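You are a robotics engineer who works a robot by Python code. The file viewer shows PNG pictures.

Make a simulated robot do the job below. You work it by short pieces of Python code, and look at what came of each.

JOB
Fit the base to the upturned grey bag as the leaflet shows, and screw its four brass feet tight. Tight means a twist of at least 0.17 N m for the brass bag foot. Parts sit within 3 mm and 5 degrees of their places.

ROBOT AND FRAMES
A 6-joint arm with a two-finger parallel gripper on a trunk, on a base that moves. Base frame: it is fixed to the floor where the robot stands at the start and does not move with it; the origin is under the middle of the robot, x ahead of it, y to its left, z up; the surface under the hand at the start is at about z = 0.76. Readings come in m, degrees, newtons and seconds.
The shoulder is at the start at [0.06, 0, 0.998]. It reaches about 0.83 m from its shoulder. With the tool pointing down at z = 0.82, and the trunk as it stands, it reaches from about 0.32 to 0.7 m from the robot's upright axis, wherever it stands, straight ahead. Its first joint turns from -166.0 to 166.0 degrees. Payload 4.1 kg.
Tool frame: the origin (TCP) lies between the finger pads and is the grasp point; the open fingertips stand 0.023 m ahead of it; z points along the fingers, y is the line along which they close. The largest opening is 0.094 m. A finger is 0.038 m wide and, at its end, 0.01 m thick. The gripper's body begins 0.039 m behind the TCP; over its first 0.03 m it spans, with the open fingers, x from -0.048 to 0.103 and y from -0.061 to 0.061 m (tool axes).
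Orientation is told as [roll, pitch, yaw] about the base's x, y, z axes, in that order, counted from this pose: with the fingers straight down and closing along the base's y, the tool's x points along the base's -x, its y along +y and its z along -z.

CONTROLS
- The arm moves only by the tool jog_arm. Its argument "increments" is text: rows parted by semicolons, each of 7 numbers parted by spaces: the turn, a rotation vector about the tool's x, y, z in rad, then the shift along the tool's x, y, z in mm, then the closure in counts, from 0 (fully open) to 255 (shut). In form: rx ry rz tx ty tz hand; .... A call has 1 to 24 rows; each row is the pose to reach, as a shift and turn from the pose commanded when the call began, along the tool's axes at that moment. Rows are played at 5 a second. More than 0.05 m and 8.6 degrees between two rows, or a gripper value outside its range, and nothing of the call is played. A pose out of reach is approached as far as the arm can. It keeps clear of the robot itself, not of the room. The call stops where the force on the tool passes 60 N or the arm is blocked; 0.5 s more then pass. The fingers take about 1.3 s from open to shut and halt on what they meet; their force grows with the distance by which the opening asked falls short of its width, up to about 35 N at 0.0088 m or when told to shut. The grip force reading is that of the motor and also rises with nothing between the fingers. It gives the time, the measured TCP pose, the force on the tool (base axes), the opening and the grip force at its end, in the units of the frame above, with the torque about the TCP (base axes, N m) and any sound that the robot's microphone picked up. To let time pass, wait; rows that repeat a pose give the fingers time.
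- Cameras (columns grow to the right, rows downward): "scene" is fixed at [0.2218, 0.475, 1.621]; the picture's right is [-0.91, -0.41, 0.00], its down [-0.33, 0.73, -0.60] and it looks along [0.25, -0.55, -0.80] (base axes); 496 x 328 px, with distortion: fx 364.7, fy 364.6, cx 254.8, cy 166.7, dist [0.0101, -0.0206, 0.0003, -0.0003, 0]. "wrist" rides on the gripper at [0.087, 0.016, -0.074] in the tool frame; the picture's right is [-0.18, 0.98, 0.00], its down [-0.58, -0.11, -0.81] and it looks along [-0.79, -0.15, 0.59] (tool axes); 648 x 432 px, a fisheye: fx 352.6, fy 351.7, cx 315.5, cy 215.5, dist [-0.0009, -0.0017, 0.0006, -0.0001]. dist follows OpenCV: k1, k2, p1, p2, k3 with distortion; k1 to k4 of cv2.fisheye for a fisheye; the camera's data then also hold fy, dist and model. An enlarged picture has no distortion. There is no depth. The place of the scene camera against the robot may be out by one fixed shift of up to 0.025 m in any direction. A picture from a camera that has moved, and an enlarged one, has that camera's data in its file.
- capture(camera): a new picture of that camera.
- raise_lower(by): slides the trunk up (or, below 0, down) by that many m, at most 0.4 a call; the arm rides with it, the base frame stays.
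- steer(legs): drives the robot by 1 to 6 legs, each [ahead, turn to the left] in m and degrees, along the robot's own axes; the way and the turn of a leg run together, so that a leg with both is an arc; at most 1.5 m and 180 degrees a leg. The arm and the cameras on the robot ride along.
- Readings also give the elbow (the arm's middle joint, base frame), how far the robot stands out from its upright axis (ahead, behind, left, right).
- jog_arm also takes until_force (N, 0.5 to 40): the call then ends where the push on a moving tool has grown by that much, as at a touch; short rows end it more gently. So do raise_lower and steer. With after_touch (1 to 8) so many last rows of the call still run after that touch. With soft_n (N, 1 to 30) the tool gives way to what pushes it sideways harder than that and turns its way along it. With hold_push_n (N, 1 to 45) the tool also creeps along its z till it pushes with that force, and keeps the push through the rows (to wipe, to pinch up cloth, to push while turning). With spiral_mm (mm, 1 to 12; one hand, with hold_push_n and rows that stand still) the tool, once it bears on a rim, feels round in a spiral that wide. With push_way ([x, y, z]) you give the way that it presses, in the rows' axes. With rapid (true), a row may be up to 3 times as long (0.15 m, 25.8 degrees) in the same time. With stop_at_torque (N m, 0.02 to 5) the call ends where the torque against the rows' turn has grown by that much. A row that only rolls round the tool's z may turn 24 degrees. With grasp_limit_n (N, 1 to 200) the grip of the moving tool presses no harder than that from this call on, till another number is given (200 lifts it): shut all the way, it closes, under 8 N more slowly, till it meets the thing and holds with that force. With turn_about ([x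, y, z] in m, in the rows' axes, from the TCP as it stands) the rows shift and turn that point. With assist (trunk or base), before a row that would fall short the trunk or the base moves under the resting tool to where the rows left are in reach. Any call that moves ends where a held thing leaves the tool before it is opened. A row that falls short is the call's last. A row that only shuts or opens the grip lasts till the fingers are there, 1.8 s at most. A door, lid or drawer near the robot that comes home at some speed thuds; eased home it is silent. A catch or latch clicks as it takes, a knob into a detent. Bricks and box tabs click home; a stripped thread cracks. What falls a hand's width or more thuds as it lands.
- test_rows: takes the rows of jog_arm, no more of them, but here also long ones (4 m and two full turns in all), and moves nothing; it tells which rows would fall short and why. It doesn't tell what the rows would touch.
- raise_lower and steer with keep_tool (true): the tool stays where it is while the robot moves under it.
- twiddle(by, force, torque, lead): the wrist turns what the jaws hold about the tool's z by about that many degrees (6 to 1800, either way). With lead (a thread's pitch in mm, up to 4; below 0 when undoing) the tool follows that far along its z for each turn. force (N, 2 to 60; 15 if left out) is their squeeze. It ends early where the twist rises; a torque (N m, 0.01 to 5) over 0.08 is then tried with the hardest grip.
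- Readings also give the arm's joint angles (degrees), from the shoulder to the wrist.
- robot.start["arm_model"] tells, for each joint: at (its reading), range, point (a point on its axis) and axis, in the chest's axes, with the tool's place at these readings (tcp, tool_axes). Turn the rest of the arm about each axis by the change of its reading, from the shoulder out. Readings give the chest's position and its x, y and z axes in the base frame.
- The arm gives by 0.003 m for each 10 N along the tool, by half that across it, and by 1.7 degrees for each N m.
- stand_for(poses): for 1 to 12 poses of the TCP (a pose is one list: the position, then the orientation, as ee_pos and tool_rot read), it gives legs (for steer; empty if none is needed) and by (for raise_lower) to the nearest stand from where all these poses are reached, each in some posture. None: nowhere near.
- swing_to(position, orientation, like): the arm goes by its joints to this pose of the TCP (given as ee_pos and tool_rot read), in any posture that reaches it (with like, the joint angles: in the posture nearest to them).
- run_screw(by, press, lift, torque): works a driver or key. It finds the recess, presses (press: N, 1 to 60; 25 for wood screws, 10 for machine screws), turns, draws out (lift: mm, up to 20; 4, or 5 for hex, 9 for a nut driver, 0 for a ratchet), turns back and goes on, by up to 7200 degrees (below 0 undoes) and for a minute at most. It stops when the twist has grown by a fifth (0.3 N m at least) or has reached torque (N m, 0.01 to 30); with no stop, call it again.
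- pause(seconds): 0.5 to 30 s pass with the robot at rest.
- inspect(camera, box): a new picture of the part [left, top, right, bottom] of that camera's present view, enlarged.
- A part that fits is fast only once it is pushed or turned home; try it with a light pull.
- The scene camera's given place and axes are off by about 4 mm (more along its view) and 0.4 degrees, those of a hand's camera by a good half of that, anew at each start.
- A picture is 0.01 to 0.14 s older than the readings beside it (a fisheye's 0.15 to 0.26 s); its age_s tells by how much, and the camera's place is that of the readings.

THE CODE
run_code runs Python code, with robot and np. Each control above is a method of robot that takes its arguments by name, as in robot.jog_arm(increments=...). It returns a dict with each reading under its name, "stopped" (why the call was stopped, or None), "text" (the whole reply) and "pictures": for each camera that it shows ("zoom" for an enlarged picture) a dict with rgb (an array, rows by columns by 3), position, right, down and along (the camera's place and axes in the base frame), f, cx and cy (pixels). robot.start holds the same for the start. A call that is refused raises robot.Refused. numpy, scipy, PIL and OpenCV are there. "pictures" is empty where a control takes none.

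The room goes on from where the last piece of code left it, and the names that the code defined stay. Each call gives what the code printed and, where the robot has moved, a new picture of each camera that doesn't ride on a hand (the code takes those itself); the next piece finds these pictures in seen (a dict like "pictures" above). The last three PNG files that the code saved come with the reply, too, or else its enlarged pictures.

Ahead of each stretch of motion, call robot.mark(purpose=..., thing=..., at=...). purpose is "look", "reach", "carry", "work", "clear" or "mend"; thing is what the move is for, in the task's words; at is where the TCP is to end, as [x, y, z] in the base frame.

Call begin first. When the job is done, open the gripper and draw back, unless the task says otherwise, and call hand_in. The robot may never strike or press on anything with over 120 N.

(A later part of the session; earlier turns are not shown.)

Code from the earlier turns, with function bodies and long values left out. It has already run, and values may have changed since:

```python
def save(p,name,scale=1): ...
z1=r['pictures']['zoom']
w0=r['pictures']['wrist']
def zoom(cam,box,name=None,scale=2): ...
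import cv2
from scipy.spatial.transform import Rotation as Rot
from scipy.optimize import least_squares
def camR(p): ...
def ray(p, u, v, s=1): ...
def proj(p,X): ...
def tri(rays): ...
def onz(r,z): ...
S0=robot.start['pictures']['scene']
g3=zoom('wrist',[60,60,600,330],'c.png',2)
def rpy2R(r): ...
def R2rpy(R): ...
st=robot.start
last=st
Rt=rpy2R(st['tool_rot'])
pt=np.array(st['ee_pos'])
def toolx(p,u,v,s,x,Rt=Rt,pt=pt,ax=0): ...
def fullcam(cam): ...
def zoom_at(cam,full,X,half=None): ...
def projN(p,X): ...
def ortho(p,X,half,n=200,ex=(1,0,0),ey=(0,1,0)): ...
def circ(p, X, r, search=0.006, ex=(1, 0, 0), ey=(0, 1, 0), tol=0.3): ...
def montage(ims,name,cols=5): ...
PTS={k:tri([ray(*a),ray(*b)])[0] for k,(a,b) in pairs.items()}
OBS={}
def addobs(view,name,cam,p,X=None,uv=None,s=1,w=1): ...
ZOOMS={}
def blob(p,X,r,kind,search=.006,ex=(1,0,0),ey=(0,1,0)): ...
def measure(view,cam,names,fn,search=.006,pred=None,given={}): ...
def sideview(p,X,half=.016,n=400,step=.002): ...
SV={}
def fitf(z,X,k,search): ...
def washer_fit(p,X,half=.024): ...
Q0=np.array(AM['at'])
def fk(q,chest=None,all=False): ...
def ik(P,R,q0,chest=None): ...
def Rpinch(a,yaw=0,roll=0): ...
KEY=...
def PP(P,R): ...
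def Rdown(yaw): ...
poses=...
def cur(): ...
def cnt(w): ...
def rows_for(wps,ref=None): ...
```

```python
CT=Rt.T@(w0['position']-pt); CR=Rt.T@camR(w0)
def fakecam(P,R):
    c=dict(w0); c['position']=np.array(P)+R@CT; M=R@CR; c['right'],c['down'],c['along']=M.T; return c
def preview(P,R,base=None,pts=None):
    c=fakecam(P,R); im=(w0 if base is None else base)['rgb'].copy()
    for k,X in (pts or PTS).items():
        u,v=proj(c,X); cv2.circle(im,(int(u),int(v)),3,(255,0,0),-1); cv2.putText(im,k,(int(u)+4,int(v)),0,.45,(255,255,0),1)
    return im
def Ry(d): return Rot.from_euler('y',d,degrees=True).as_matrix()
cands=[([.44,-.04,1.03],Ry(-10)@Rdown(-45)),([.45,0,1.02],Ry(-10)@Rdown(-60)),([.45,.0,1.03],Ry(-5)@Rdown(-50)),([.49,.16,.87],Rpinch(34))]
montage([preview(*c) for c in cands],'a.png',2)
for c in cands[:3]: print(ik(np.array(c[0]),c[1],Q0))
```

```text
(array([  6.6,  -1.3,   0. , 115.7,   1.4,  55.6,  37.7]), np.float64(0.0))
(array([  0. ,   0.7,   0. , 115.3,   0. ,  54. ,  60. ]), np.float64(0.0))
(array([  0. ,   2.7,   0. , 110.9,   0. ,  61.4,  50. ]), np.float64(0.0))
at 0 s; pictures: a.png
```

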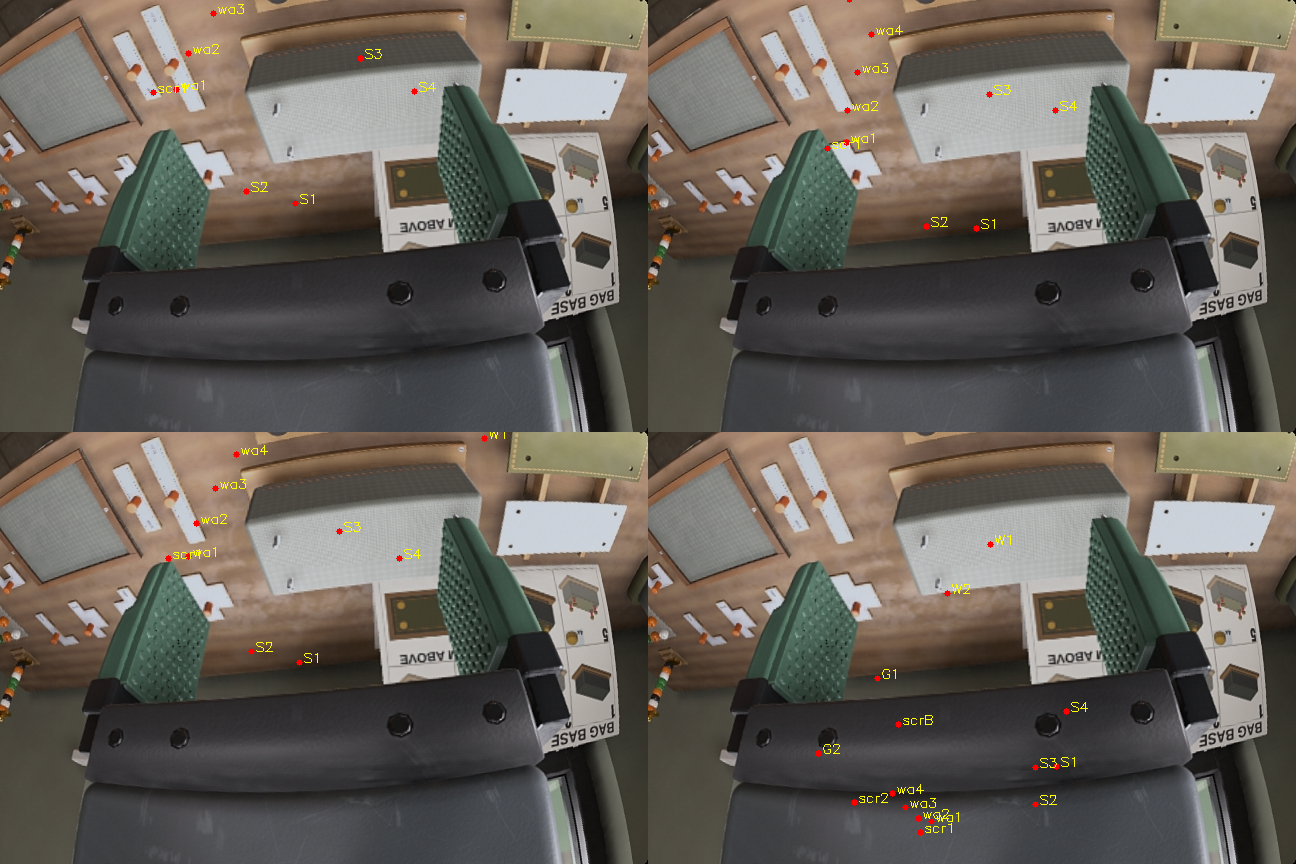

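```python
from scipy.spatial.transform import Slerp
from scipy.ndimage import gaussian_filter1d
WID=.094
def path(wps,v=.16,wv=32,nmin=2,blend=.06,w0_=None,ref=None,nmax=24):
    # wps: (P,R,w); eased, corner-blended rows from the present pose
    p0,r0=cur() if ref is None else ref
    Ps=[p0]+[np.array(w[0],float) for w in wps]; Rs=Rot.from_matrix([r0]+[w[1] for w in wps]); Ws=[WID if w0_ is None else w0_]+[w[2] for w in wps]
    dt=[max(np.linalg.norm(Ps[i+1]-Ps[i])/v,np.degrees((Rs[i].inv()*Rs[i+1]).magnitude())/wv,abs(Ws[i+1]-Ws[i])/.06,1e-3) for i in range(len(wps))]
    T=np.r_[0,np.cumsum(dt)]; N=401; tt=np.linspace(0,T[-1],N)
    P=np.array([np.interp(tt,T,[p[i] for p in Ps]) for i in range(3)]).T
    if len(wps)>1 and blend:
        ext=np.r_[2*P[0]-P[:0:-1],P,2*P[-1]-P[-2::-1]]; P=gaussian_filter1d(ext,blend*N,axis=0)[N-1:2*N-1]
    n=int(min(nmax,max(nmin,np.ceil(T[-1]*5*1.25))))
    a=min(.3,2.5/n); g=np.linspace(0,1,1001); sp=np.minimum(1,np.minimum(g,1-g)/a+.15); s=np.r_[0,np.cumsum(sp[1:])]; s/=s[-1]
    ts=np.clip(np.interp(np.arange(1,n+1)/n,g,s)*T[-1],0,T[-1]); sl=Slerp(T,Rs)
    return [(np.array([np.interp(t,tt,P[:,i]) for i in range(3)]),sl(t).as_matrix(),float(np.interp(t,T,Ws))) for t in ts]
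def brief(r):
    print({k:r.get(k) for k in ['clock','stopped','ee_pos','tool_rot','ft_force','wrist_torque','gripper_width','grasp_force','joint angles']})
    known=('clock','ee_pos','tool_rot','ft_force','wrist_torque','gripper_width','grasp_force','joint angles','elbow','trunk travel','robot x','stands out','chest')
    ex=[l for l in r['text'].split('\n') if not l.startswith(known)]
    if ex: print('  >>',' | '.join(ex))
def run(rows,ref=None,**kw):
    global last,WID
    r=robot.jog_arm(increments=rows_for(rows,ref),**kw); last=r; WID=rows[-1][2]; brief(r); return r
def test(rows): return robot.test_rows(increments=rows_for(rows))['text']
A=([.45,.01,1.02],Ry(-7)@Rdown(-60),.094)
rows=path([A]); print(len(rows),test(rows))
robot.mark(purpose='reach',thing='white stiffener board',at=[.553,.161,.81])
run(rows)
w1=fullcam('wrist'); save(w1,'a.png',1.5)
```

```text
12 every row is in reach
{'clock': 2.9, 'stopped': None, 'ee_pos': [0.4488, 0.0103, 1.02], 'tool_rot': [6.1, -3.5, -60.1], 'ft_force': [1.0, 0.2, 0.4], 'wrist_torque': [0.03, 0.0, 0.03], 'gripper_width': 0.094, 'grasp_force': 0.1, 'joint angles': [-1.6, 2.1, 0.0, 113.3, -0.2, 57.6, 61.7]}
  >> joints allow a turn about the tool's z of: [110.0, -230.0]
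at 3 s; pictures: scene, a.png
```

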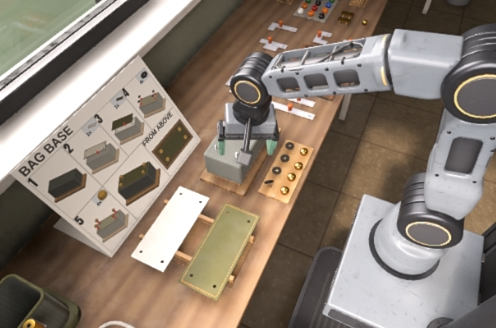

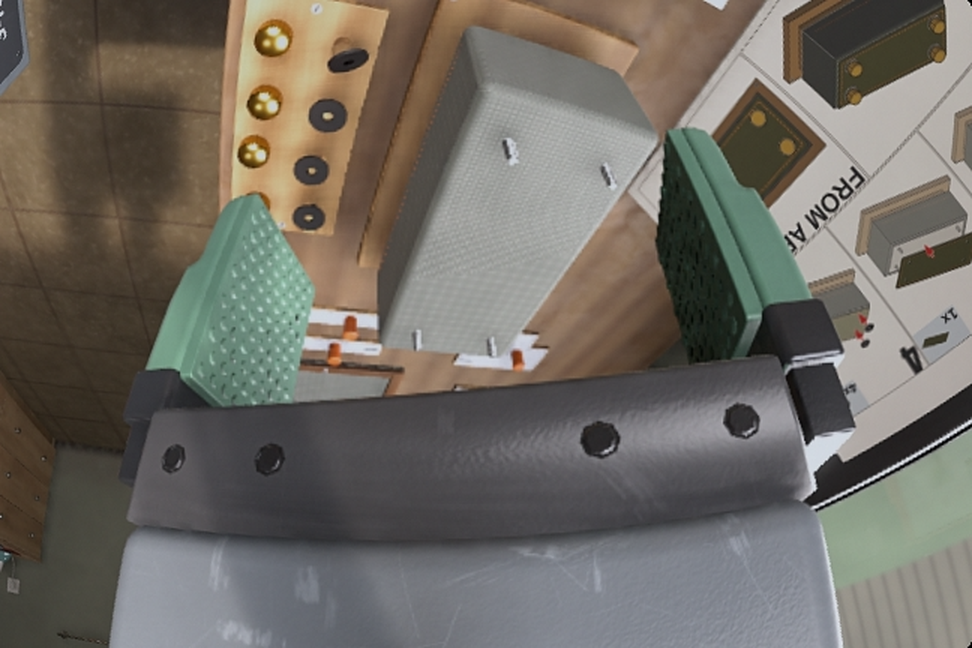

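```python
STATE={'w0':st,'w1':last}
top=robot.inspect(camera='wrist',box=[170,0,330,50])['pictures']['zoom']
top2=robot.inspect(camera='wrist',box=[400,0,580,30])['pictures']['zoom']
ims=measure('w1','wrist',['wa1','wa2','wa3','scr2','scrB','W1'],None,given={'scrB':top,'W1':top2}); montage(ims,'a.png',6)
def studviews(view,ks,full,cam='wrist',pred=None):
    ims=[]
    for k in ks:
        X=PTS[k] if pred is None else pred(cam,full,PTS[k])
        z=zoom_at(cam,full,X); ZOOMS[(view,k)]=z; im,fn=sideview(z,X-[0,0,.005]); SV[(view,k)]=fn; ims.append(im)
    return ims
montage(studviews('w1',['S1','S2','S3','S4'],w1),'b.png',2)
w1parts=zoom('wrist',[140,0,280,150],'c.png',1.7)
w1wa4=zoom_at('wrist',w1,PTS['wa4'])
s1grip=zoom('scene',[205,105,295,165])
```

```text
w1 wa1 [ 0.4157 -0.2126  0.7796] d=28.20 e=0.00 off [-3.6  4.2  0. ]
w1 wa2 [ 0.4117 -0.1636  0.779 ] d=28.04 e=0.00 off [-3.4  3.7  0. ]
w1 wa3 [ 0.4163 -0.1133  0.778 ] d=27.90 e=0.00 off [-3.6  3.1  0. ]
w1 scr2 [ 0.3942 -0.0402  0.7653] d=7.16 e=0.00 off [-4.   2.2  0. ]
w1 scrB [ 0.4743 -0.0104  0.7704] d=7.09 e=0.00 off [-4.2  1.9  0. ]
w1 W1 [0.6212 0.0722 0.7848] d=7.90 e=0.04 off [-3.8  1.3  0. ]
at 3 s; pictures: a.png, b.png, c.png
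```

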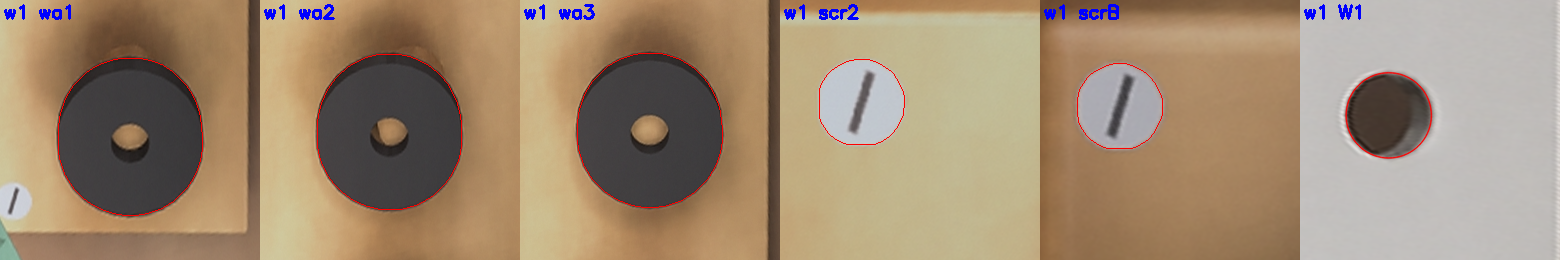

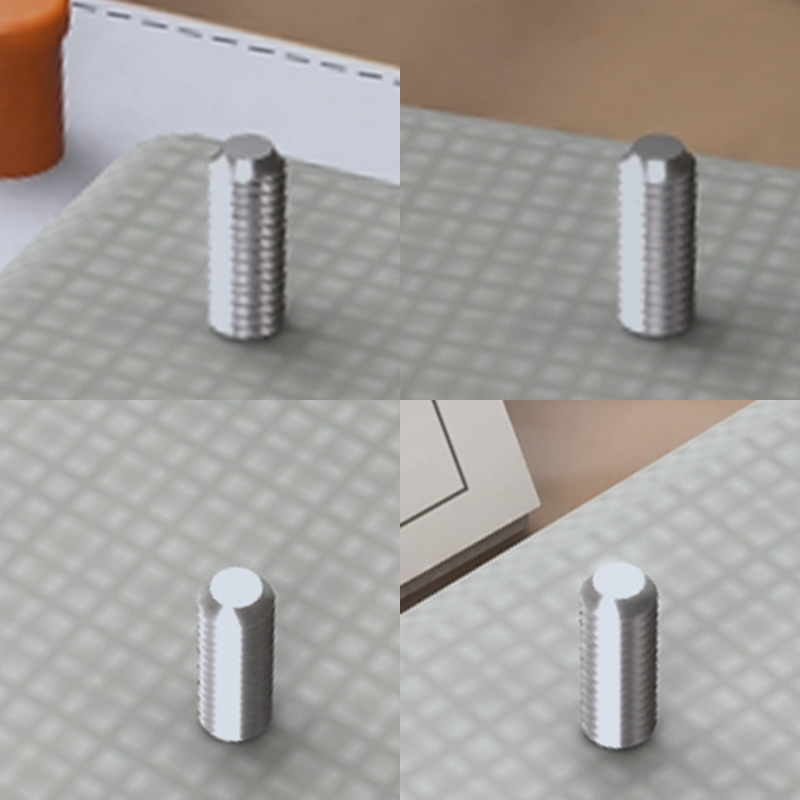

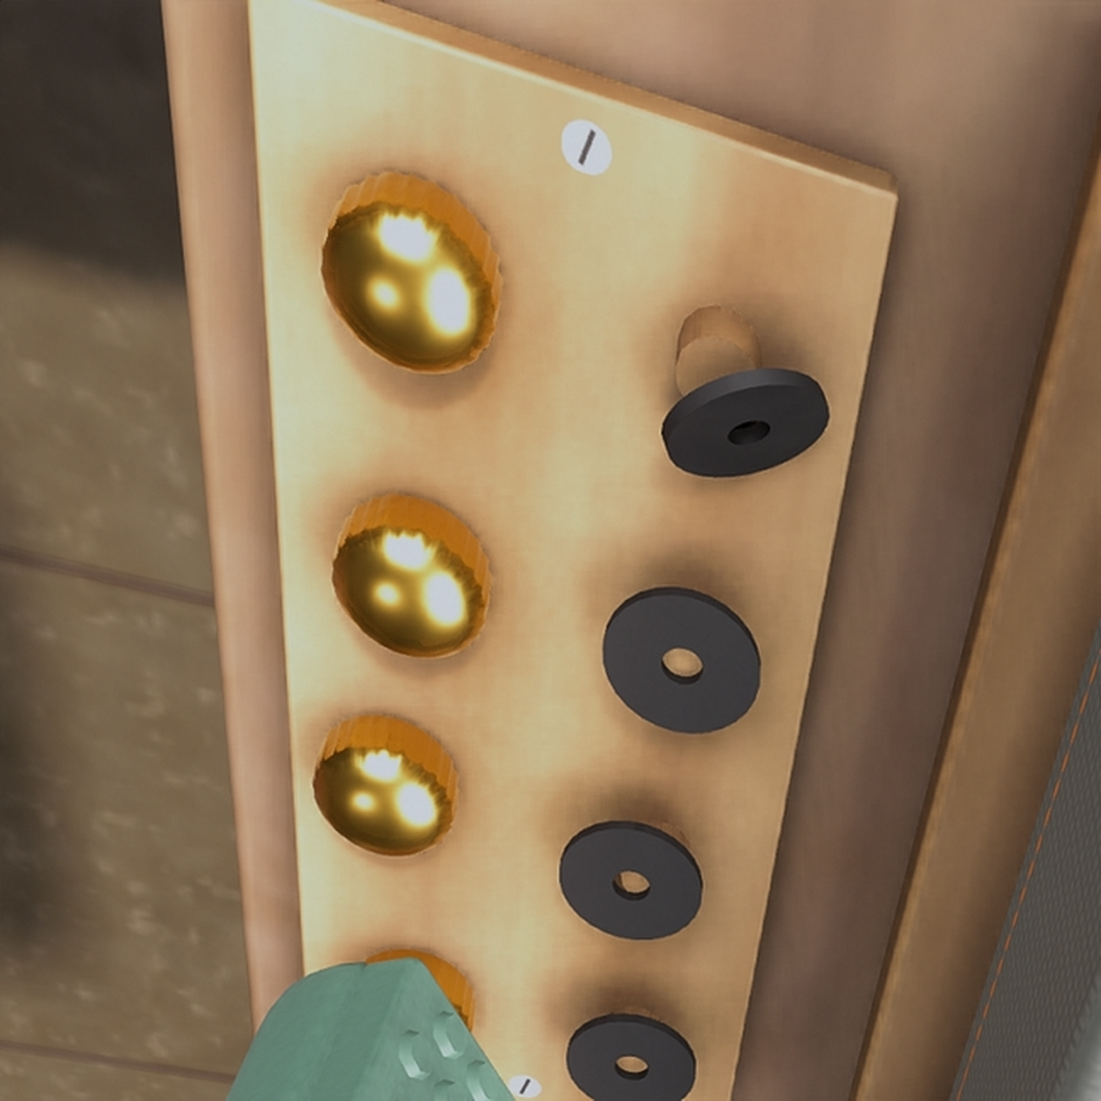

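```python
for k,(u,v) in {'S1':(247.5,146.5),'S2':(257,146.5),'S3':(236,186.5),'S4':(219,179.5)}.items():
    addobs('w1',k,'wrist',ZOOMS[('w1',k)],SV[('w1',k)](u,v))
def dcam(p,u,v,s): return camR(p).T@ray(p,u,v,s)[1]
GP=[(dcam(g3,*l,2),dcam(g3,*r,2)) for l,r in [((193,886),(936,830)),((338,876),(744,845)),((322,545),(838,462)),((227,779),(940,703))]]
CT=np.mean([rpy2R(s['tool_rot']).T@(w['position']-s['ee_pos']) for s,w in [(st,w0),(last,w1)]],0); print(CT,rpy2R(last['tool_rot']).T@(w1['position']-last['ee_pos']))
GROUPS=[['W1','W2','W3','W4'],['G1','G2','G3','G4'],['S1','S2','S3','S4'],['wa1','wa2','wa3'],['scr1','scr2']]
CAL={}
def BA(sp=.0003,sr=.05,verbose=True):
    names=sorted({k for (_,k) in OBS if sum(1 for (v,kk) in OBS if kk==k)>=2}); views=sorted({v for (v,_),o in OBS.items() if o[0]=='wrist'})
    nv=len(views); x0=np.r_[np.zeros(12+6*nv),[.024,.042,-.045,.024,.025,-.045,.019,.047,.023,.019,.047,-.028],np.concatenate([PTS[k] for k in names])]
    o1=12+6*nv;o2=o1+12
    def f(x,rep=False):
        P=dict(zip(names,x[o2:].reshape(-1,3))); res=[]; Rw=Rot.from_rotvec(x[3:6]).as_matrix(); Rs=Rot.from_rotvec(x[9:12]).as_matrix()
        VR={v:Rot.from_rotvec(x[15+6*i:18+6*i]).as_matrix() for i,v in enumerate(views)}
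        for (v,k),(cam,pos,R,d,w) in OBS.items():
            if k not in P: continue
            if cam=='wrist':
                i=views.index(v); o=pos+R@x[0:3]+x[12+6*i:15+6*i]; dd=VR[v]@R@Rw@d; sg=.00012
            else: o=pos+x[6:9]; dd=R@Rs@d; sg=.00018
            if k.startswith('wa'): sg*=2
            e=np.cross(P[k]-o,dd); res+=list(e/sg*w)
            if rep and np.linalg.norm(e)>.0002: print('  res',v,k,round(1000*np.linalg.norm(e),2))
        G=x[o1:o2].reshape(4,3)
        for (dl,dr),g in zip(GP,G):
            o=CT+CR@x[0:3]
            res+=list(np.cross(g*[1,-1,1]-o,CR@Rw@dl)/.0002)+list(np.cross(g-o,CR@Rw@dr)/.0002)
        res+=[(G[0,0]-G[1,0])/.0001,(G[0,2]-G[1,2])/.0001,(G[2,1]-.0473)/.0005,(G[3,1]-G[2,1])/.0002,(G[2,0]-.0185)/.0007,(G[3,0]-.0185)/.0007,(G[2,2]-.0225)/.001]
        for g in GROUPS:
            z=np.array([P[k][2] for k in g if k in P]); res+=list((z-z.mean())/.0001)
        for a in 'WGS':
            for i,j,ri,rj in [(1,2,1,2),(4,3,1,2),(1,4,1,4),(2,3,1,4),(1,3,1,3),(2,4,1,3)]:
                res.append((np.linalg.norm(P[a+str(i)]-P[a+str(j)])-np.linalg.norm(P['W%d'%ri]-P['W%d'%rj]))/.0002)
        res+=list(x[0:3]/.003)+list(x[3:6]/np.radians(.25))+list(x[6:9]/.012)+list(x[9:12]/np.radians(.4))
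        V=x[12:o1].reshape(-1,6); res+=list(V[:,:3].ravel()/sp)+list(V[:,3:].ravel()/np.radians(sr))
        return np.array(res)
    s=least_squares(f,x0,x_scale=.001); x=s.x; sd=np.sqrt(np.diag(np.linalg.inv(s.jac.T@s.jac)))
    CAL.update(wt=x[0:3],wR=Rot.from_rotvec(x[3:6]).as_matrix(),st=x[6:9],sR=Rot.from_rotvec(x[9:12]).as_matrix())
    PTS.update(dict(zip(names,x[o2:].reshape(-1,3))))
    if verbose:
        f(x,True); print('cost',2*s.cost,len(s.fun),len(x))
        print('wrist (tool axes) mm',1000*CR@x[:3],1000*sd[:3],np.degrees(x[3:6]),np.degrees(sd[3:6])); print('scene',1000*x[6:9],1000*sd[6:9],np.degrees(x[9:12]))
        for i,v in enumerate(views): print(v,(1000*x[12+6*i:15+6*i]).round(2),np.degrees(x[15+6*i:18+6*i]).round(3))
        print(x[o1:o2].reshape(4,3))
        for i,k in enumerate(names): print(k,PTS[k],(1000*sd[o2+3*i:o2+3*i+3]).round(1))
def fix(p,cam=None):
    # picture data with the calibrated camera pose
    if cam is None: cam='scene' if p['position'][2]>1.6 else 'wrist'
    q=dict(p); R=camR(p)
    if cam=='wrist': q['position']=p['position']+R@CAL['wt']; M=R@CAL['wR']
    else: q['position']=p['position']+CAL['st']; M=R@CAL['sR']
    q['right'],q['down'],q['along']=M.T; return q
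def pred(cam,full,X):
    q=fix(full,cam); return full['position']+camR(full)@(camR(q).T@(X-q['position']))
BA()
```

```text
[ 0.0874  0.0159 -0.0744] [ 0.0873  0.0161 -0.075 ]
cost 18.702834936178256 222 90
wrist (tool axes) mm [-3.5495  1.0516  2.2492] [0.2462 0.8879 1.1786] [0.0727 0.2358 0.1307] [0.0669 0.0935 0.071 ]
scene [ -3.4066 -13.2219 -10.7825] [1.815  2.1506 2.5522] [-0.2661 -0.404   0.0698]
w0 [-0.01  0.05  0.23] [ 0.042 -0.029 -0.004]
w1 [ 0.01 -0.04 -0.22] [0.016 0.03  0.004]
[[ 0.0261  0.039  -0.0479]
 [ 0.0261  0.0214 -0.0479]
 [ 0.0184  0.0475  0.0222]
 [ 0.0187  0.0475 -0.029 ]]
G1 [0.4808 0.0716 0.7906] [0.6 0.8 1.4]
G2 [0.4208 0.0716 0.7905] [0.6 0.8 1.4]
G3 [0.4211 0.2515 0.7905] [0.8 1.3 1.4]
G4 [0.481  0.2514 0.7905] [0.8 1.3 1.4]
S1 [ 0.5699 -0.2284  0.885 ] [0.6 0.5 1.3]
S2 [ 0.51   -0.2282  0.8849] [0.6 0.5 1.3]
S3 [ 0.5102 -0.0484  0.8849] [0.5 0.5 1.3]
S4 [ 0.5702 -0.0485  0.885 ] [0.6 0.5 1.3]
W1 [0.6207 0.0713 0.7898] [0.7 0.8 1.5]
W2 [0.5607 0.0714 0.7897] [0.6 0.8 1.5]
W3 [0.5609 0.2512 0.7897] [0.8 1.3 1.5]
W4 [0.6209 0.2511 0.7897] [0.9 1.3 1.5]
scr1 [ 0.3982 -0.2362  0.7669] [0.7 0.5 1.4]
scr2 [ 0.3986 -0.0404  0.7669] [0.6 0.5 1.4]
scrB [ 0.4775 -0.0104  0.7731] [0.5 0.6 1.4]
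wa1 [ 0.4203 -0.2131  0.7779] [0.7 0.5 1.5]
wa2 [ 0.4162 -0.1639  0.7779] [0.6 0.5 1.4]
wa3 [ 0.4206 -0.1133  0.7779] [0.6 0.4 1.4]
at 3 s; pictures: none, as the robot has not moved
```

```python
fs=fullcam('scene')
def edge(p,X,dirv,half=.005):
    t=np.linspace(-half,half,201); dirv=np.array(dirv,float); al=np.cross([0,0,1],dirv)
    P=np.array(X)+t[None,:,None]*dirv+np.linspace(-.004,.004,21)[:,None,None]*al
    uv=projN(p,P).astype(np.float32); pr=cv2.remap(p['rgb'].astype(np.float32),uv[...,0],uv[...,1],cv2.INTER_CUBIC).mean(0)
    g=np.linalg.norm(gaussian_filter1d(pr,2,axis=0,order=1),axis=1); return np.array(X)+t[g.argmax()]*dirv
ims=[]
for a,hw,hl in [('W',.016,.02),('G',.0205,.0255)]:
    C=np.mean([PTS[a+str(i)] for i in range(1,5)],0); print(a,C)
    for i,sx,sy in [(1,1,-1),(4,1,1),(2,-1,-1),(3,-1,1)]:
        k=a+str(i)
        for v in ['s','w0','w1']:
            if (v,k) not in ZOOMS: continue
            p=fix(ZOOMS[(v,k)]); e=edge(p,PTS[k]+[sx*hw,0,0],[sx,0,0]); e2=edge(p,PTS[k]+[0,sy*hl,0],[0,sy,0]); print(k,v,'half width %.2f half length %.2f'%(1000*abs(e-PTS[k])[0]+30,1000*abs(e2-PTS[k])[1]+90))
za=fix(zoom_at('scene',fs,np.array([.41,.22,.77]))); save(za,'a.png',2.4)
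zb=fix(zoom_at('scene',fs,np.array([.52,.22,.77]))); save(zb,'b.png',2.4)
```

```text
W [0.5908 0.1612 0.7897]
W1 s half width 45.85 half length 109.90
W1 w0 half width 45.10 half length 110.55
W1 w1 half width 46.25 half length 109.95
W4 s half width 45.85 half length 110.45
W4 w0 half width 45.00 half length 108.65
W2 s half width 46.05 half length 109.90
W2 w0 half width 48.10 half length 111.95
W3 s half width 46.00 half length 110.50
W3 w0 half width 46.60 half length 108.80
G [0.4509 0.1615 0.7905]
G1 s half width 45.70 half length 111.50
G1 w0 half width 50.40 half length 111.35
G4 s half width 45.70 half length 110.90
G4 w0 half width 45.65 half length 110.85
G2 s half width 51.00 half length 115.75
G2 w0 half width 51.20 half length 116.50
G3 s half width 51.00 half length 110.90
G3 w0 half width 52.05 half length 114.70
at 3 s; pictures: a.png, b.png
```

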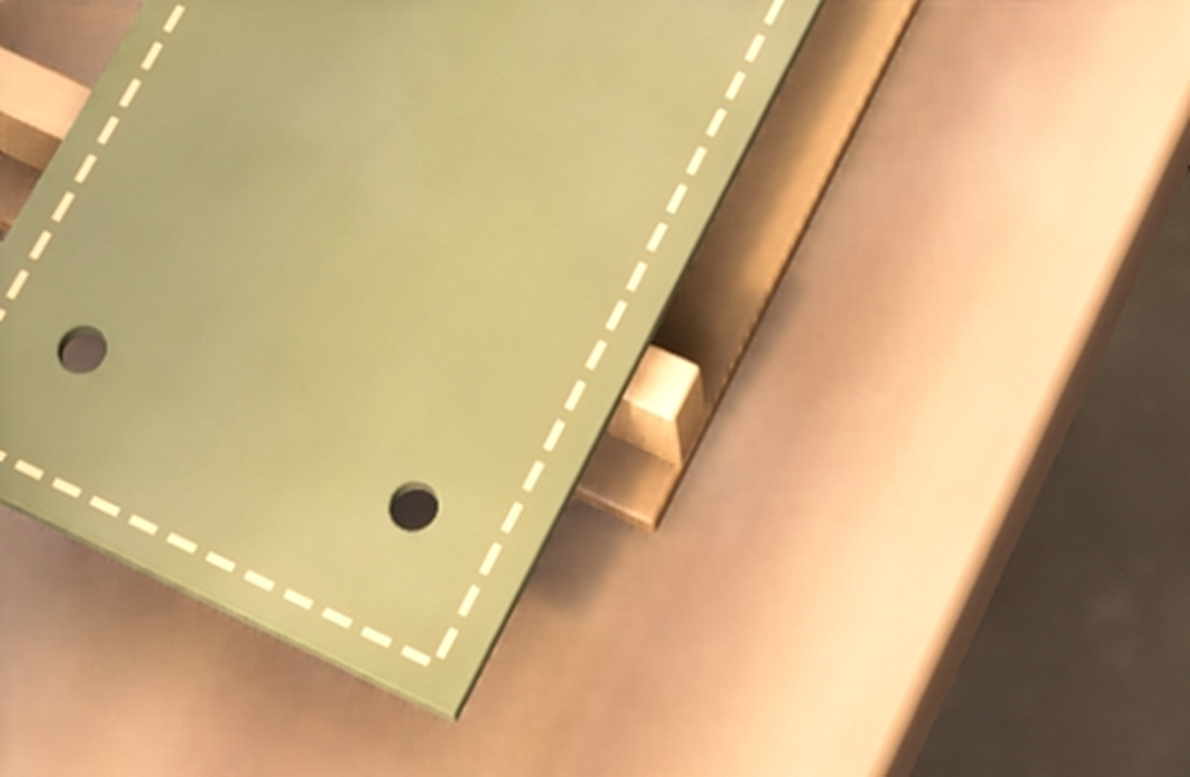

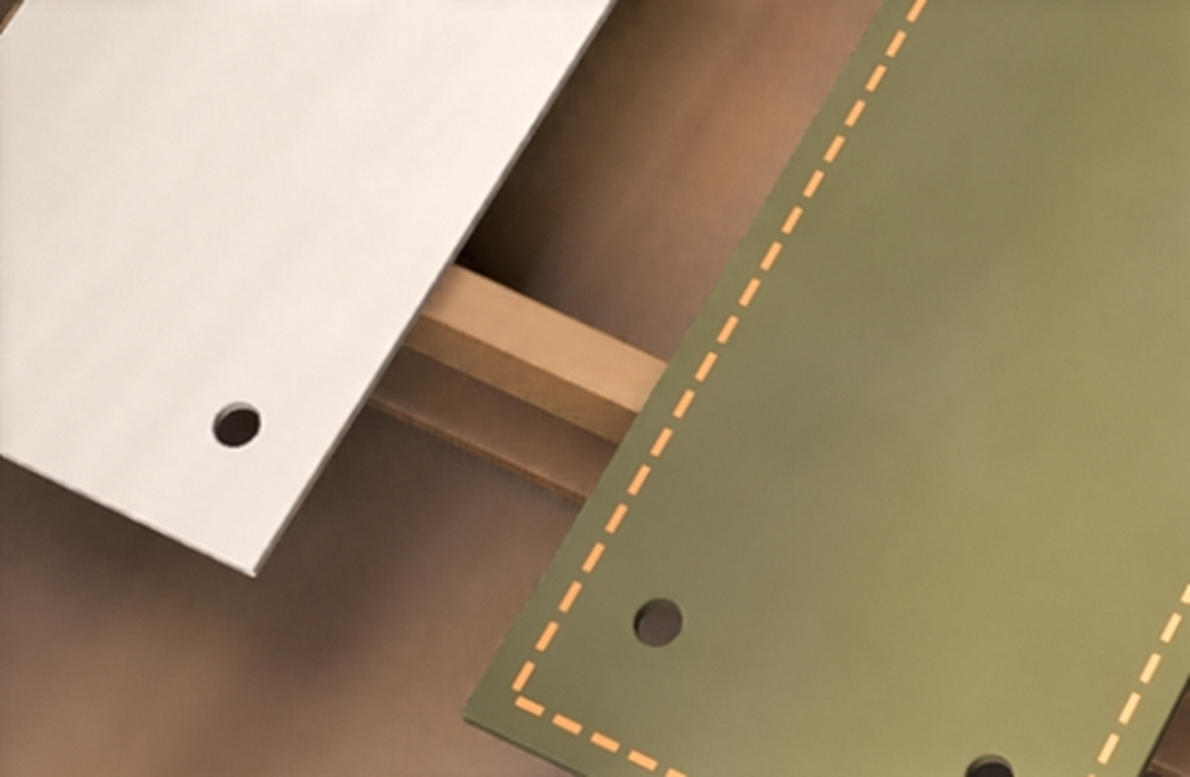

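```python
X=onz(ray(za,673,418,2.4),.7875); o,d=ray(za,679,462,2.4); t=((X-o)[:2]@d[:2])/(d[:2]@d[:2]); print('rail corner',X,'base',o+t*d, onz(ray(za,699,366,2.4),.7875))
def curcam(full=None):
    # TCP pose as implied by the hand camera's given pose
    full=fullcam('wrist') if full is None else full
    R=camR(full)@CR.T; return full['position']-R@CT,R
Rw_=Rdown(-90.06)
rows=path([([.588,.135,.87],Rw_,.094),([.5908,.139,.822],Rw_,.094)]); print(len(rows),test(rows))
robot.mark(purpose='reach',thing='white stiffener board',at=[.5908,.139,.807])
run(rows)
w2=fullcam('wrist'); save(w2,'a.png',1.5); STATE['w2']=last; print(curcam(w2)[0],R2rpy(curcam(w2)[1]))
measure('w2','wrist',['W1','W2'],'b.png',pred=pred)
z2g=zoom('wrist',[110,50,510,290],'c.png',2)
```

```text
rail corner [0.3911 0.2213 0.7875] base [0.3912 0.2214 0.7672] [0.3911 0.2121 0.7875]
12 every row is in reach
{'clock': 5.8, 'stopped': None, 'ee_pos': [0.5934, 0.1379, 0.8221], 'tool_rot': [0.1, 0.1, -90.3], 'ft_force': [0.7, -0.5, -0.8], 'wrist_torque': [-0.03, -0.01, 0.0], 'gripper_width': 0.094, 'grasp_force': 0.2, 'joint angles': [-14.5, 49.1, 0.0, 78.1, -0.1, 52.7, 104.7]}
  >> joints allow a turn about the tool's z of: [60.0, -270.0]
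[0.5932 0.1378 0.8235] [  0.0474  -0.0519 -90.2425]
w2 W1 [0.6183 0.0739 0.792 ] d=7.72 e=0.06 off [-0.5 -0.8  0. ]
w2 W2 [0.5582 0.0743 0.7923] d=7.71 e=0.04 off [-0.7 -0.6  0. ]
at 6 s; pictures: scene, a.png, b.png, c.png
```

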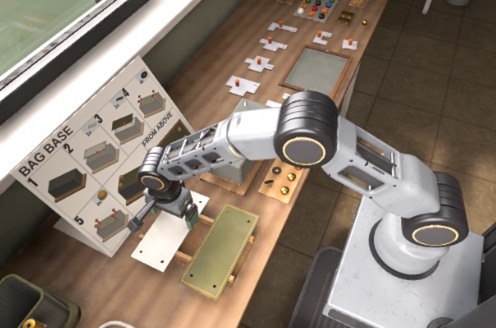

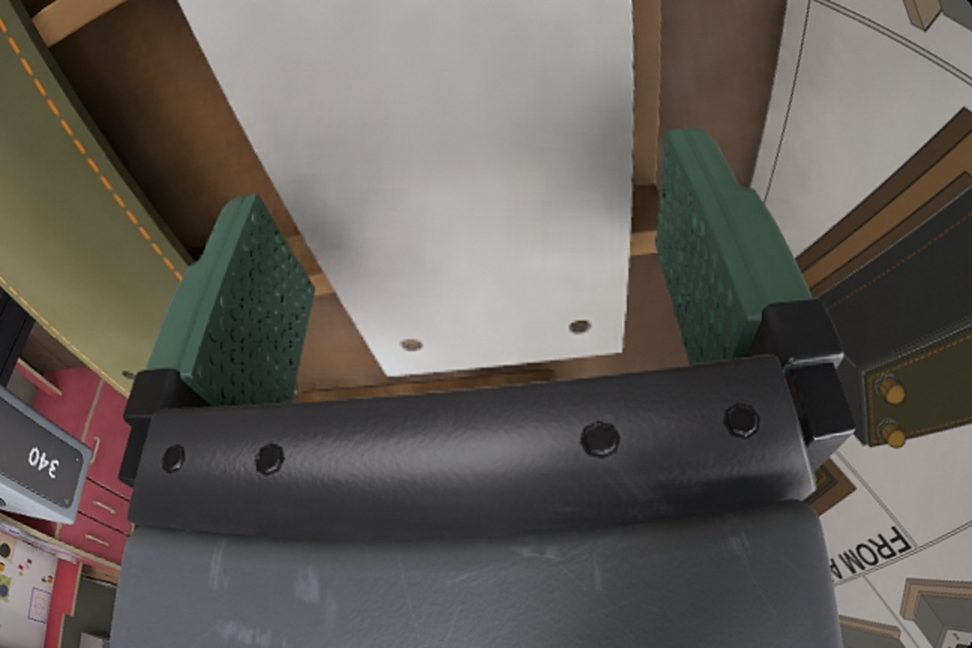

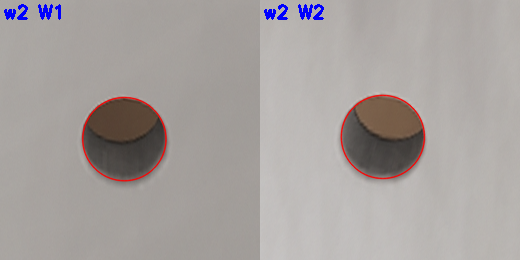

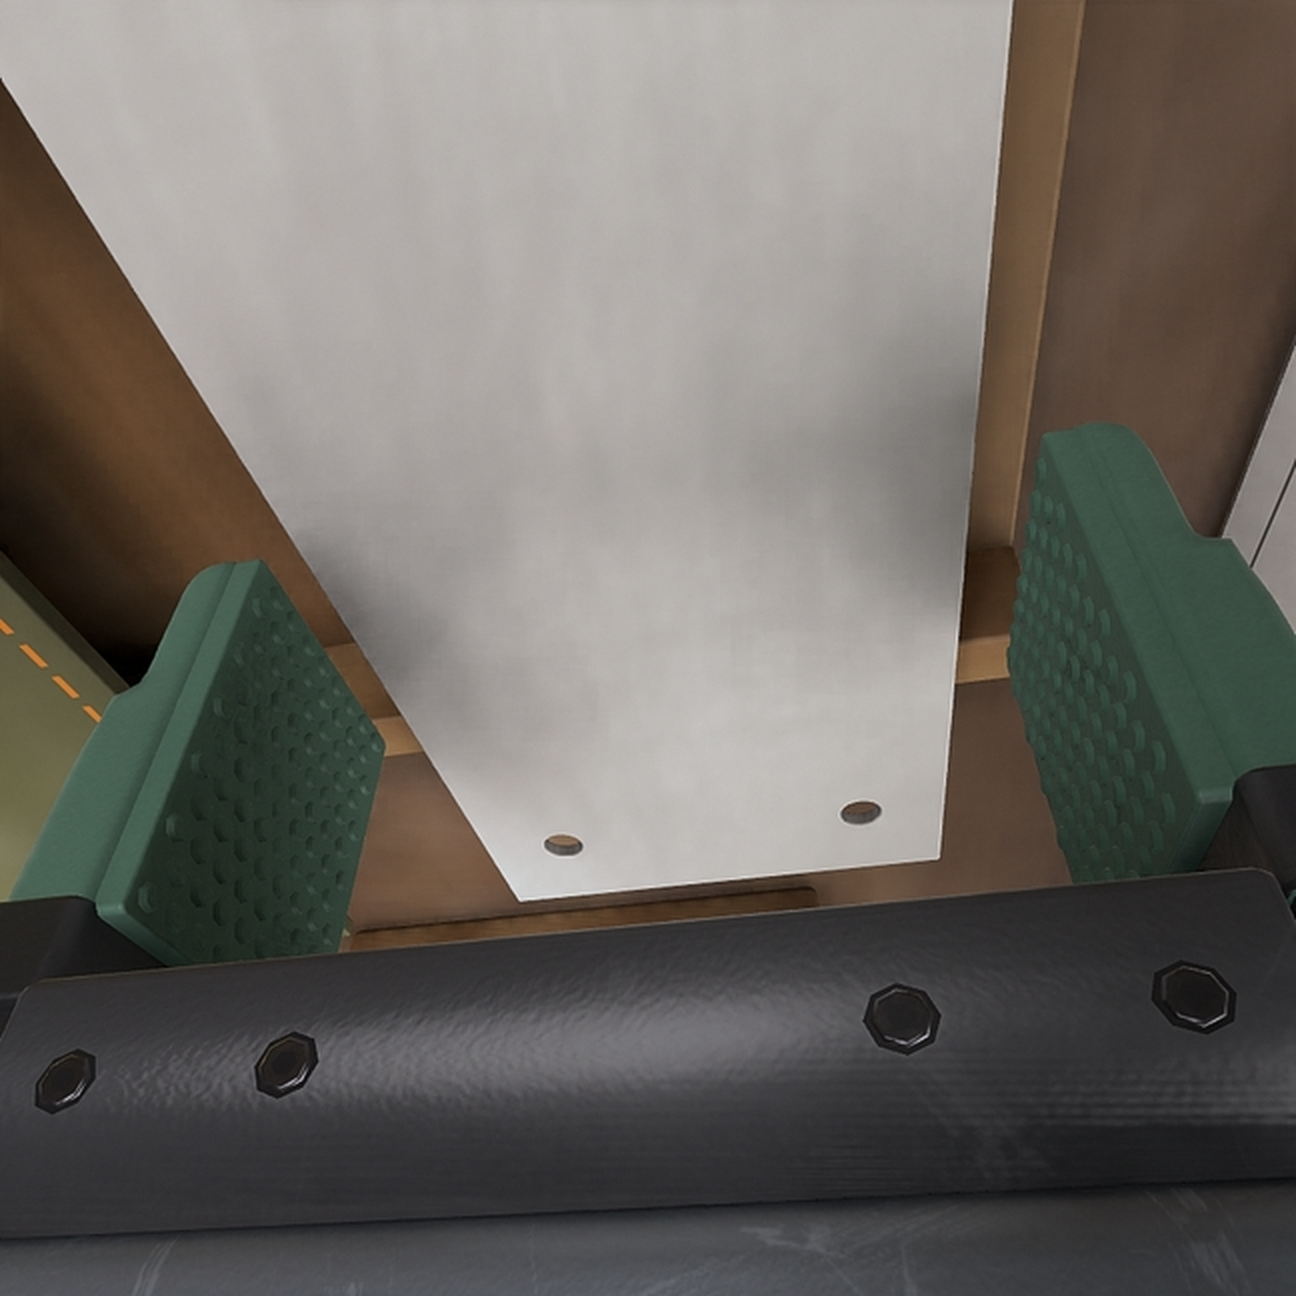

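```python
def refresh():
    global last
    r=robot.capture(camera='wrist'); 
    if 'ee_pos' in r: last=r
    return r
r=refresh(); print(r['text'])
w2=r['pictures']['wrist']; print(rpy2R(r['tool_rot']).T@(w2['position']-r['ee_pos']))
CT=np.array([.0874,.0159,-.0737])
BA()
P_,R_=curcam(w2); print(P_,R2rpy(R_))
p=fix(z2g)
for u,v in [(0,80),(260,490),(424,750),(522,901),(1013,0),(967,550),(940,858),(563,844.5),(860.5,812)]:
    print((1000*R_.T@(onz(ray(p,u,v,2),PTS['W1'][2])-P_)).round(1))
for u,v in [(259,561),(386,748),(1043,435),(1008,668)]:
    print('tip',toolx(p,u,v,2,.0225,R_,P_,2).round(1))
```

```text
taken
Traceback (most recent call last):
  File "code20", line 8, in <module>
    w2=r['pictures']['wrist']; print(rpy2R(r['tool_rot']).T@(w2['position']-r['ee_pos']))
                                           ~^^^^^^^^^^^^
KeyError: 'tool_rot'
at 6 s; pictures: none, as the robot has not moved
```

```python
print(r['pictures']['wrist']['position'],z2g['position']); print(last['text'])
for s in STATE.values(): print(fk(s['joint angles'],s['chest position'])[0],s['ee_pos'],s['chest position'])
for w in (w0,w1,w2): print(curcam(w)[0])
CT=np.array([.0874,.0159,-.0740])
BA()
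P_,R_=curcam(w2); print(P_,R2rpy(R_))
p=fix(z2g)
for u,v in [(0,80),(260,490),(424,750),(522,901),(1013,0),(967,550),(940,858),(563,844.5),(860.5,812)]:
    print((1000*R_.T@(onz(ray(p,u,v,2),PTS['W1'][2])-P_)).round(1))
for u,v in [(259,561),(386,748),(1043,435),(1008,668)]:
    print('tip',toolx(p,u,v,2,.0225,R_,P_,2).round(1))
```

```text
[0.6094 0.2252 0.8978] [0.6094 0.2252 0.8978]
clock: 5.8
ee_pos: [0.5934, 0.1379, 0.8221]
tool_rot: [0.1, 0.1, -90.3]
ft_force: [0.7, -0.5, -0.8]
wrist_torque: [-0.03, -0.01, 0.0]
gripper_width: 0.094
grasp_force: 0.2
joint angles: [-14.5, 49.1, 0.0, 78.1, -0.1, 52.7, 104.7]
elbow: [0.31, 0.0631, 1.178]
joints allow a turn about the tool's z of: [60.0, -270.0]
trunk travel left (down, up): [-0.428, 0.162]
robot x, y, heading: [0.0027, -0.0008, 0.1]
stands out: [0.654, 0.255, 0.276, 0.268]
chest position: [0.0005, 0.0003, 0.9977]
chest axes: [[1.0, 0.0, 0.0], [0.0, 1.0, -0.0001], [0.0, 0.0001, 1.0]]
[ 0.395  -0.1702  1.0885] [0.3947, -0.1705, 1.0878] [0.0005, 0.0002, 0.9977]
[0.4495 0.0106 1.0209] [0.4488, 0.0103, 1.02] [0.0006, 0.0002, 0.9977]
[0.5932 0.1378 0.8229] [0.5934, 0.1379, 0.8221] [0.0005, 0.0003, 0.9977]
[ 0.3947 -0.1707  1.0872]
[0.4488 0.0104 1.0206]
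[0.5932 0.1378 0.8235]
cost 19.11222857220218 234 96
wrist (tool axes) mm [-3.6609  1.071   1.8956] [0.2349 0.8598 0.9986] [0.0734 0.2431 0.1165] [0.0648 0.0799 0.0602]
scene [ -3.2789 -13.8752 -11.1486] [1.6384 1.5422 1.8714] [-0.2603 -0.4064  0.0555]
w0 [-0.    0.1   0.21] [ 0.05  -0.026 -0.002]
w1 [-0.04 -0.11 -0.2 ] [ 0.009  0.034 -0.003]
w2 [ 0.05  0.02 -0.01] [0.001 0.002 0.007]
[[ 0.026   0.039  -0.0479]
 [ 0.026   0.0214 -0.0479]
 [ 0.0184  0.0475  0.0221]
 [ 0.0187  0.0475 -0.0291]]
G1 [0.4806 0.0714 0.7914] [0.3 0.5 1.1]
G2 [0.4207 0.0714 0.7913] [0.4 0.5 1.1]
G3 [0.4209 0.2511 0.7913] [0.5 0.8 1.1]
G4 [0.4808 0.2509 0.7913] [0.4 0.7 1.2]
S1 [ 0.5697 -0.2281  0.8857] [0.5 0.4 1.2]
S2 [ 0.5099 -0.2279  0.8856] [0.5 0.4 1.2]
S3 [ 0.51   -0.0483  0.8856] [0.3 0.4 1.2]
S4 [ 0.5699 -0.0485  0.8857] [0.3 0.4 1.2]
W1 [0.6202 0.0711 0.7906] [0.3 0.5 1.2]
W2 [0.5604 0.0712 0.7905] [0.3 0.5 1.2]
W3 [0.5606 0.2508 0.7906] [0.5 0.7 1.2]
W4 [0.6205 0.2507 0.7905] [0.5 0.7 1.2]
scr1 [ 0.3982 -0.236   0.7677] [0.6 0.4 1.2]
scr2 [ 0.3985 -0.0404  0.7677] [0.4 0.4 1.1]
scrB [ 0.4773 -0.0105  0.7739] [0.3 0.4 1.2]
wa1 [ 0.4203 -0.213   0.7787] [0.6 0.4 1.2]
wa2 [ 0.4161 -0.1638  0.7787] [0.5 0.4 1.2]
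wa3 [ 0.4205 -0.1132  0.7787] [0.5 0.4 1.2]
[0.5932 0.1378 0.8239] [  0.0474  -0.0519 -90.2425]
[ 66.1 -49.   33.2]
[ 21.5 -48.8  33.2]
[-32.7 -48.6  33.3]
[-86.4 -47.8  33.3]
[54.9 42.8 33.3]
[-5.7 43.  33.3]
[-86.1  43.2  33.4]
[-66.3 -32.7  33.3]
[-66.4  27.1  33.4]
tip [ 18.3 -47.7  22.5]
tip [-19.2 -47.6  22.5]
tip [18.2 47.6 22.5]
tip [-19.1  47.6  22.5]
at 6 s; pictures: none, as the robot has not moved
```

```python
def rel(steps,**kw):
    # steps: (rotvec deg, shift mm, opening m) in the tool's axes
    global last,WID
    s='; '.join('%.5f %.5f %.5f %.2f %.2f %.2f %d'%(*np.radians(r),*t,round(cnt(w))) for r,t,w in steps)
    r=robot.jog_arm(increments=s,**kw); last=r; WID=steps[-1][2]; brief(r); return r
def tcam(p):
    # picture data with the calibrated camera pose in the tool frame
    q=dict(p); q['position']=CT+CR@CAL['wt']; M=CR@CAL['wR']; q['right'],q['down'],q['along']=M.T; return q
def tzoom(Xt,half=None): return tcam(zoom_at('wrist',tcam(w0),np.array(Xt,float),half))
rel([([0,0,-.2],[0,-1.8,3],.094),([0,0,-.33],[0,-2.9,6.5],.094),([0,0,-.33],[0,-2.9,8],.094)])
p=tcam(zoom('wrist',[110,50,510,290],'c.png',1.5))
def white_edges(p,z):
    for x in [.05,0,-.05,-.078]:
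        a=edge(p,[x,.046,z],[0,1,0],.003)[1]; b=edge(p,[x,-.046,z],[0,-1,0],.003)[1]; o=p['position']; k=.092/(a-b)
        print('x',x,'edges %.2f %.2f'%(1000*a,1000*b),'-> mid %.2f z %.2f'%(1000*(o[1]+((a+b)/2-o[1])*k),1000*(o[2]+(z-o[2])*k)))
white_edges(p,.0256)
for y in (-.03,.03):
    X=np.array([-.0663,y,.0256]); print(circ(tzoom(X),X,.004)[:3])
```

```text
{'clock': 6.8, 'stopped': None, 'ee_pos': [0.5886, 0.1378, 0.8158], 'tool_rot': [0.3, 0.0, -89.7], 'ft_force': [-0.1, 0.1, -0.2], 'wrist_torque': [0.0, -0.01, -0.01], 'gripper_width': 0.094, 'grasp_force': 0.1, 'joint angles': [-14.7, 49.3, 0.0, 79.2, -0.1, 51.3, 104.4]}
  >> joints allow a turn about the tool's z of: [60.0, -270.0]
x 0.05 edges 46.66 -44.50 -> mid 0.93 z 26.50
x 0 edges 46.24 -44.80 -> mid 0.55 z 26.63
x -0.05 edges 45.88 -45.22 -> mid 0.17 z 26.57
x -0.078 edges 45.67 -45.46 -> mid -0.06 z 26.53
(array([-0.0662, -0.0294,  0.0256]), np.float64(0.003807145527951566), np.float64(7.412480555735622e-05))
(array([-0.0665,  0.0302,  0.0256]), np.float64(0.003860113742390066), np.float64(4.4410069346162246e-05))
at 7 s; pictures: scene, c.png
```

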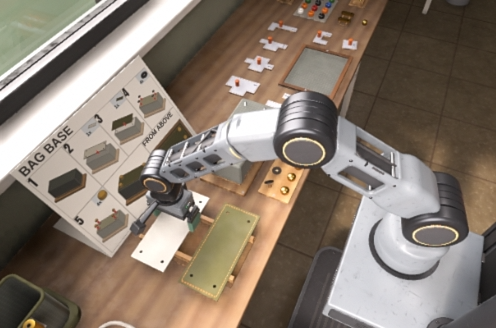

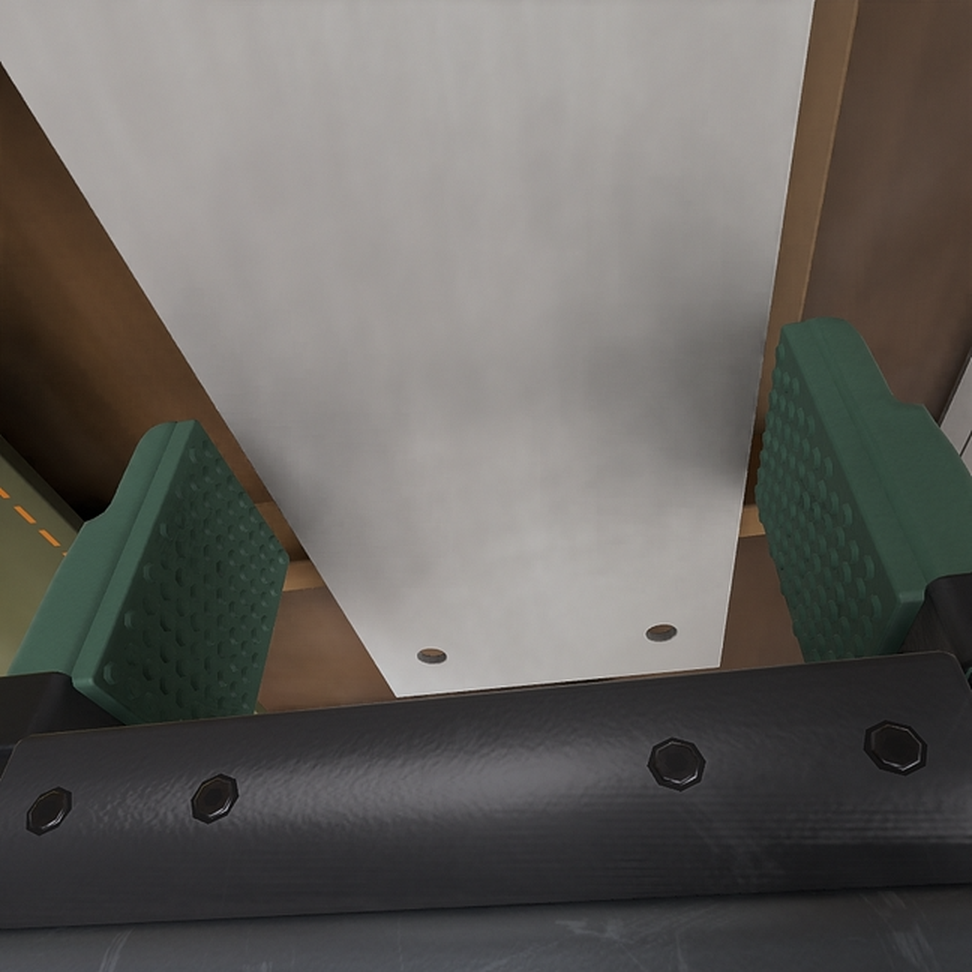

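```python
rel([([0,0,.25],[0,.4,1.5],.094),([0,0,.3],[0,.45,4],.094),([0,0,.3],[0,.45,6.5],.094),([0,0,.3],[0,.45,9.2],.094)],until_force=4)
p=tcam(zoom('wrist',[110,50,510,290],'c.png',1.5)); white_edges(p,.0175)
```

```text
{'clock': 7.9, 'stopped': None, 'ee_pos': [0.59, 0.138, 0.8067], 'tool_rot': [0.3, 0.0, -90.2], 'ft_force': [-0.4, 0.3, 0.1], 'wrist_torque': [0.03, 0.01, -0.01], 'gripper_width': 0.094, 'grasp_force': 0.1, 'joint angles': [-14.7, 50.3, 0.0, 79.2, -0.1, 50.4, 104.9]}
  >> joints allow a turn about the tool's z of: [60.0, -270.0]
x 0.05 edges 46.03 -45.07 -> mid 0.32 z 18.39
x 0 edges 46.03 -44.92 -> mid 0.37 z 18.53
x -0.05 edges 46.21 -44.83 -> mid 0.52 z 18.44
x -0.078 edges 46.27 -44.83 -> mid 0.56 z 18.39
at 8 s; pictures: scene, c.png
```

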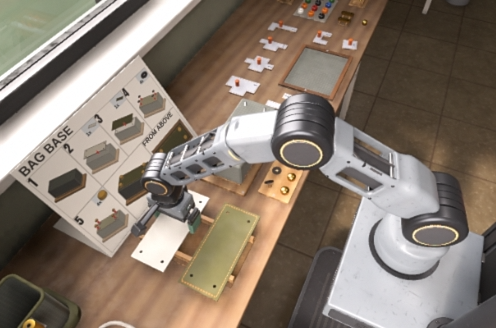

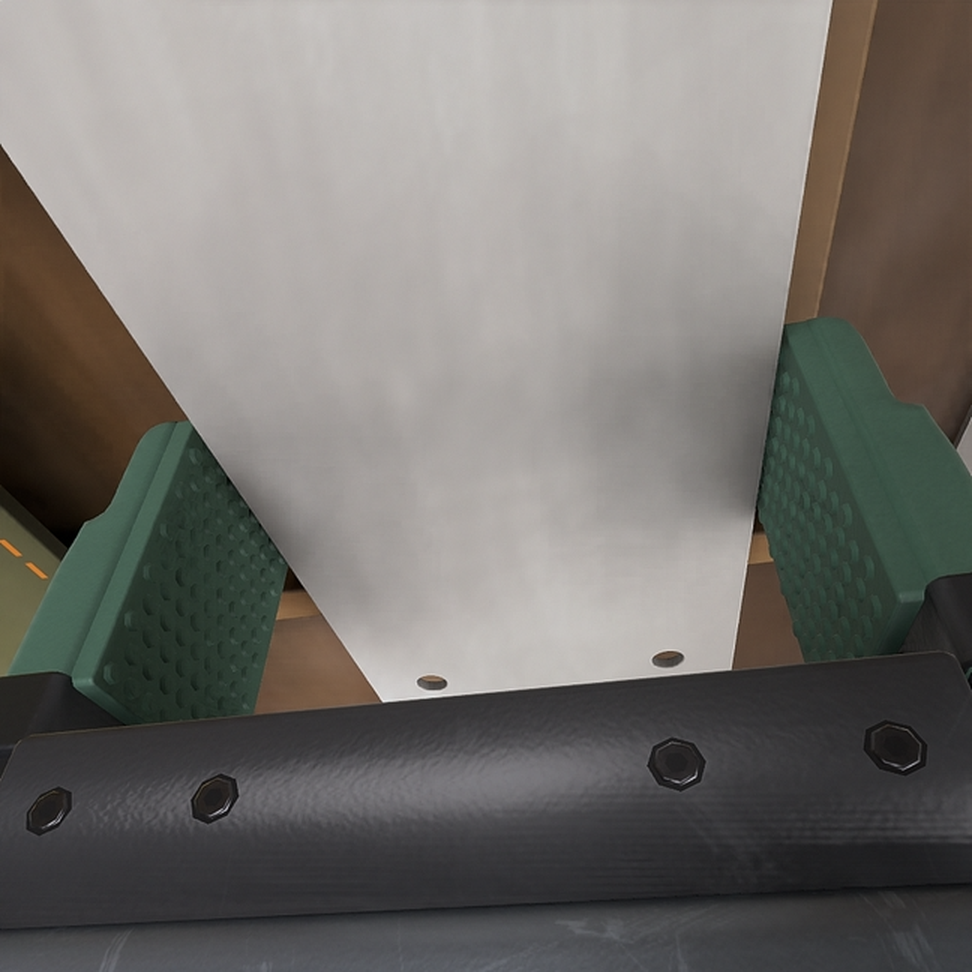

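```python
rel([([0,0,0],[0,0,.8],.094),([0,0,0],[0,0,.8],0)],grasp_limit_n=25)
p=tcam(zoom('wrist',[110,50,510,290],'c.png',1.2)); white_edges(p,.0175)
```

```text
{'clock': 9.3, 'stopped': None, 'ee_pos': [0.5908, 0.1376, 0.8051], 'tool_rot': [0.2, 0.0, -90.2], 'ft_force': [0.4, 0.3, 0.8], 'wrist_torque': [0.03, 0.0, 0.0], 'gripper_width': 0.0911, 'grasp_force': 19.8, 'joint angles': [-14.6, 50.7, 0.0, 78.7, -0.1, 50.5, 104.8]}
  >> joints allow a turn about the tool's z of: [60.0, -270.0]
x 0.05 edges 46.57 -47.95 -> mid -0.22 z 15.11
x 0 edges 46.51 -47.74 -> mid -0.20 z 15.36
x -0.05 edges 46.72 -47.71 -> mid -0.05 z 15.19
x -0.078 edges 46.78 -43.60 -> mid 1.31 z 19.11
at 9 s; pictures: scene, c.png
```

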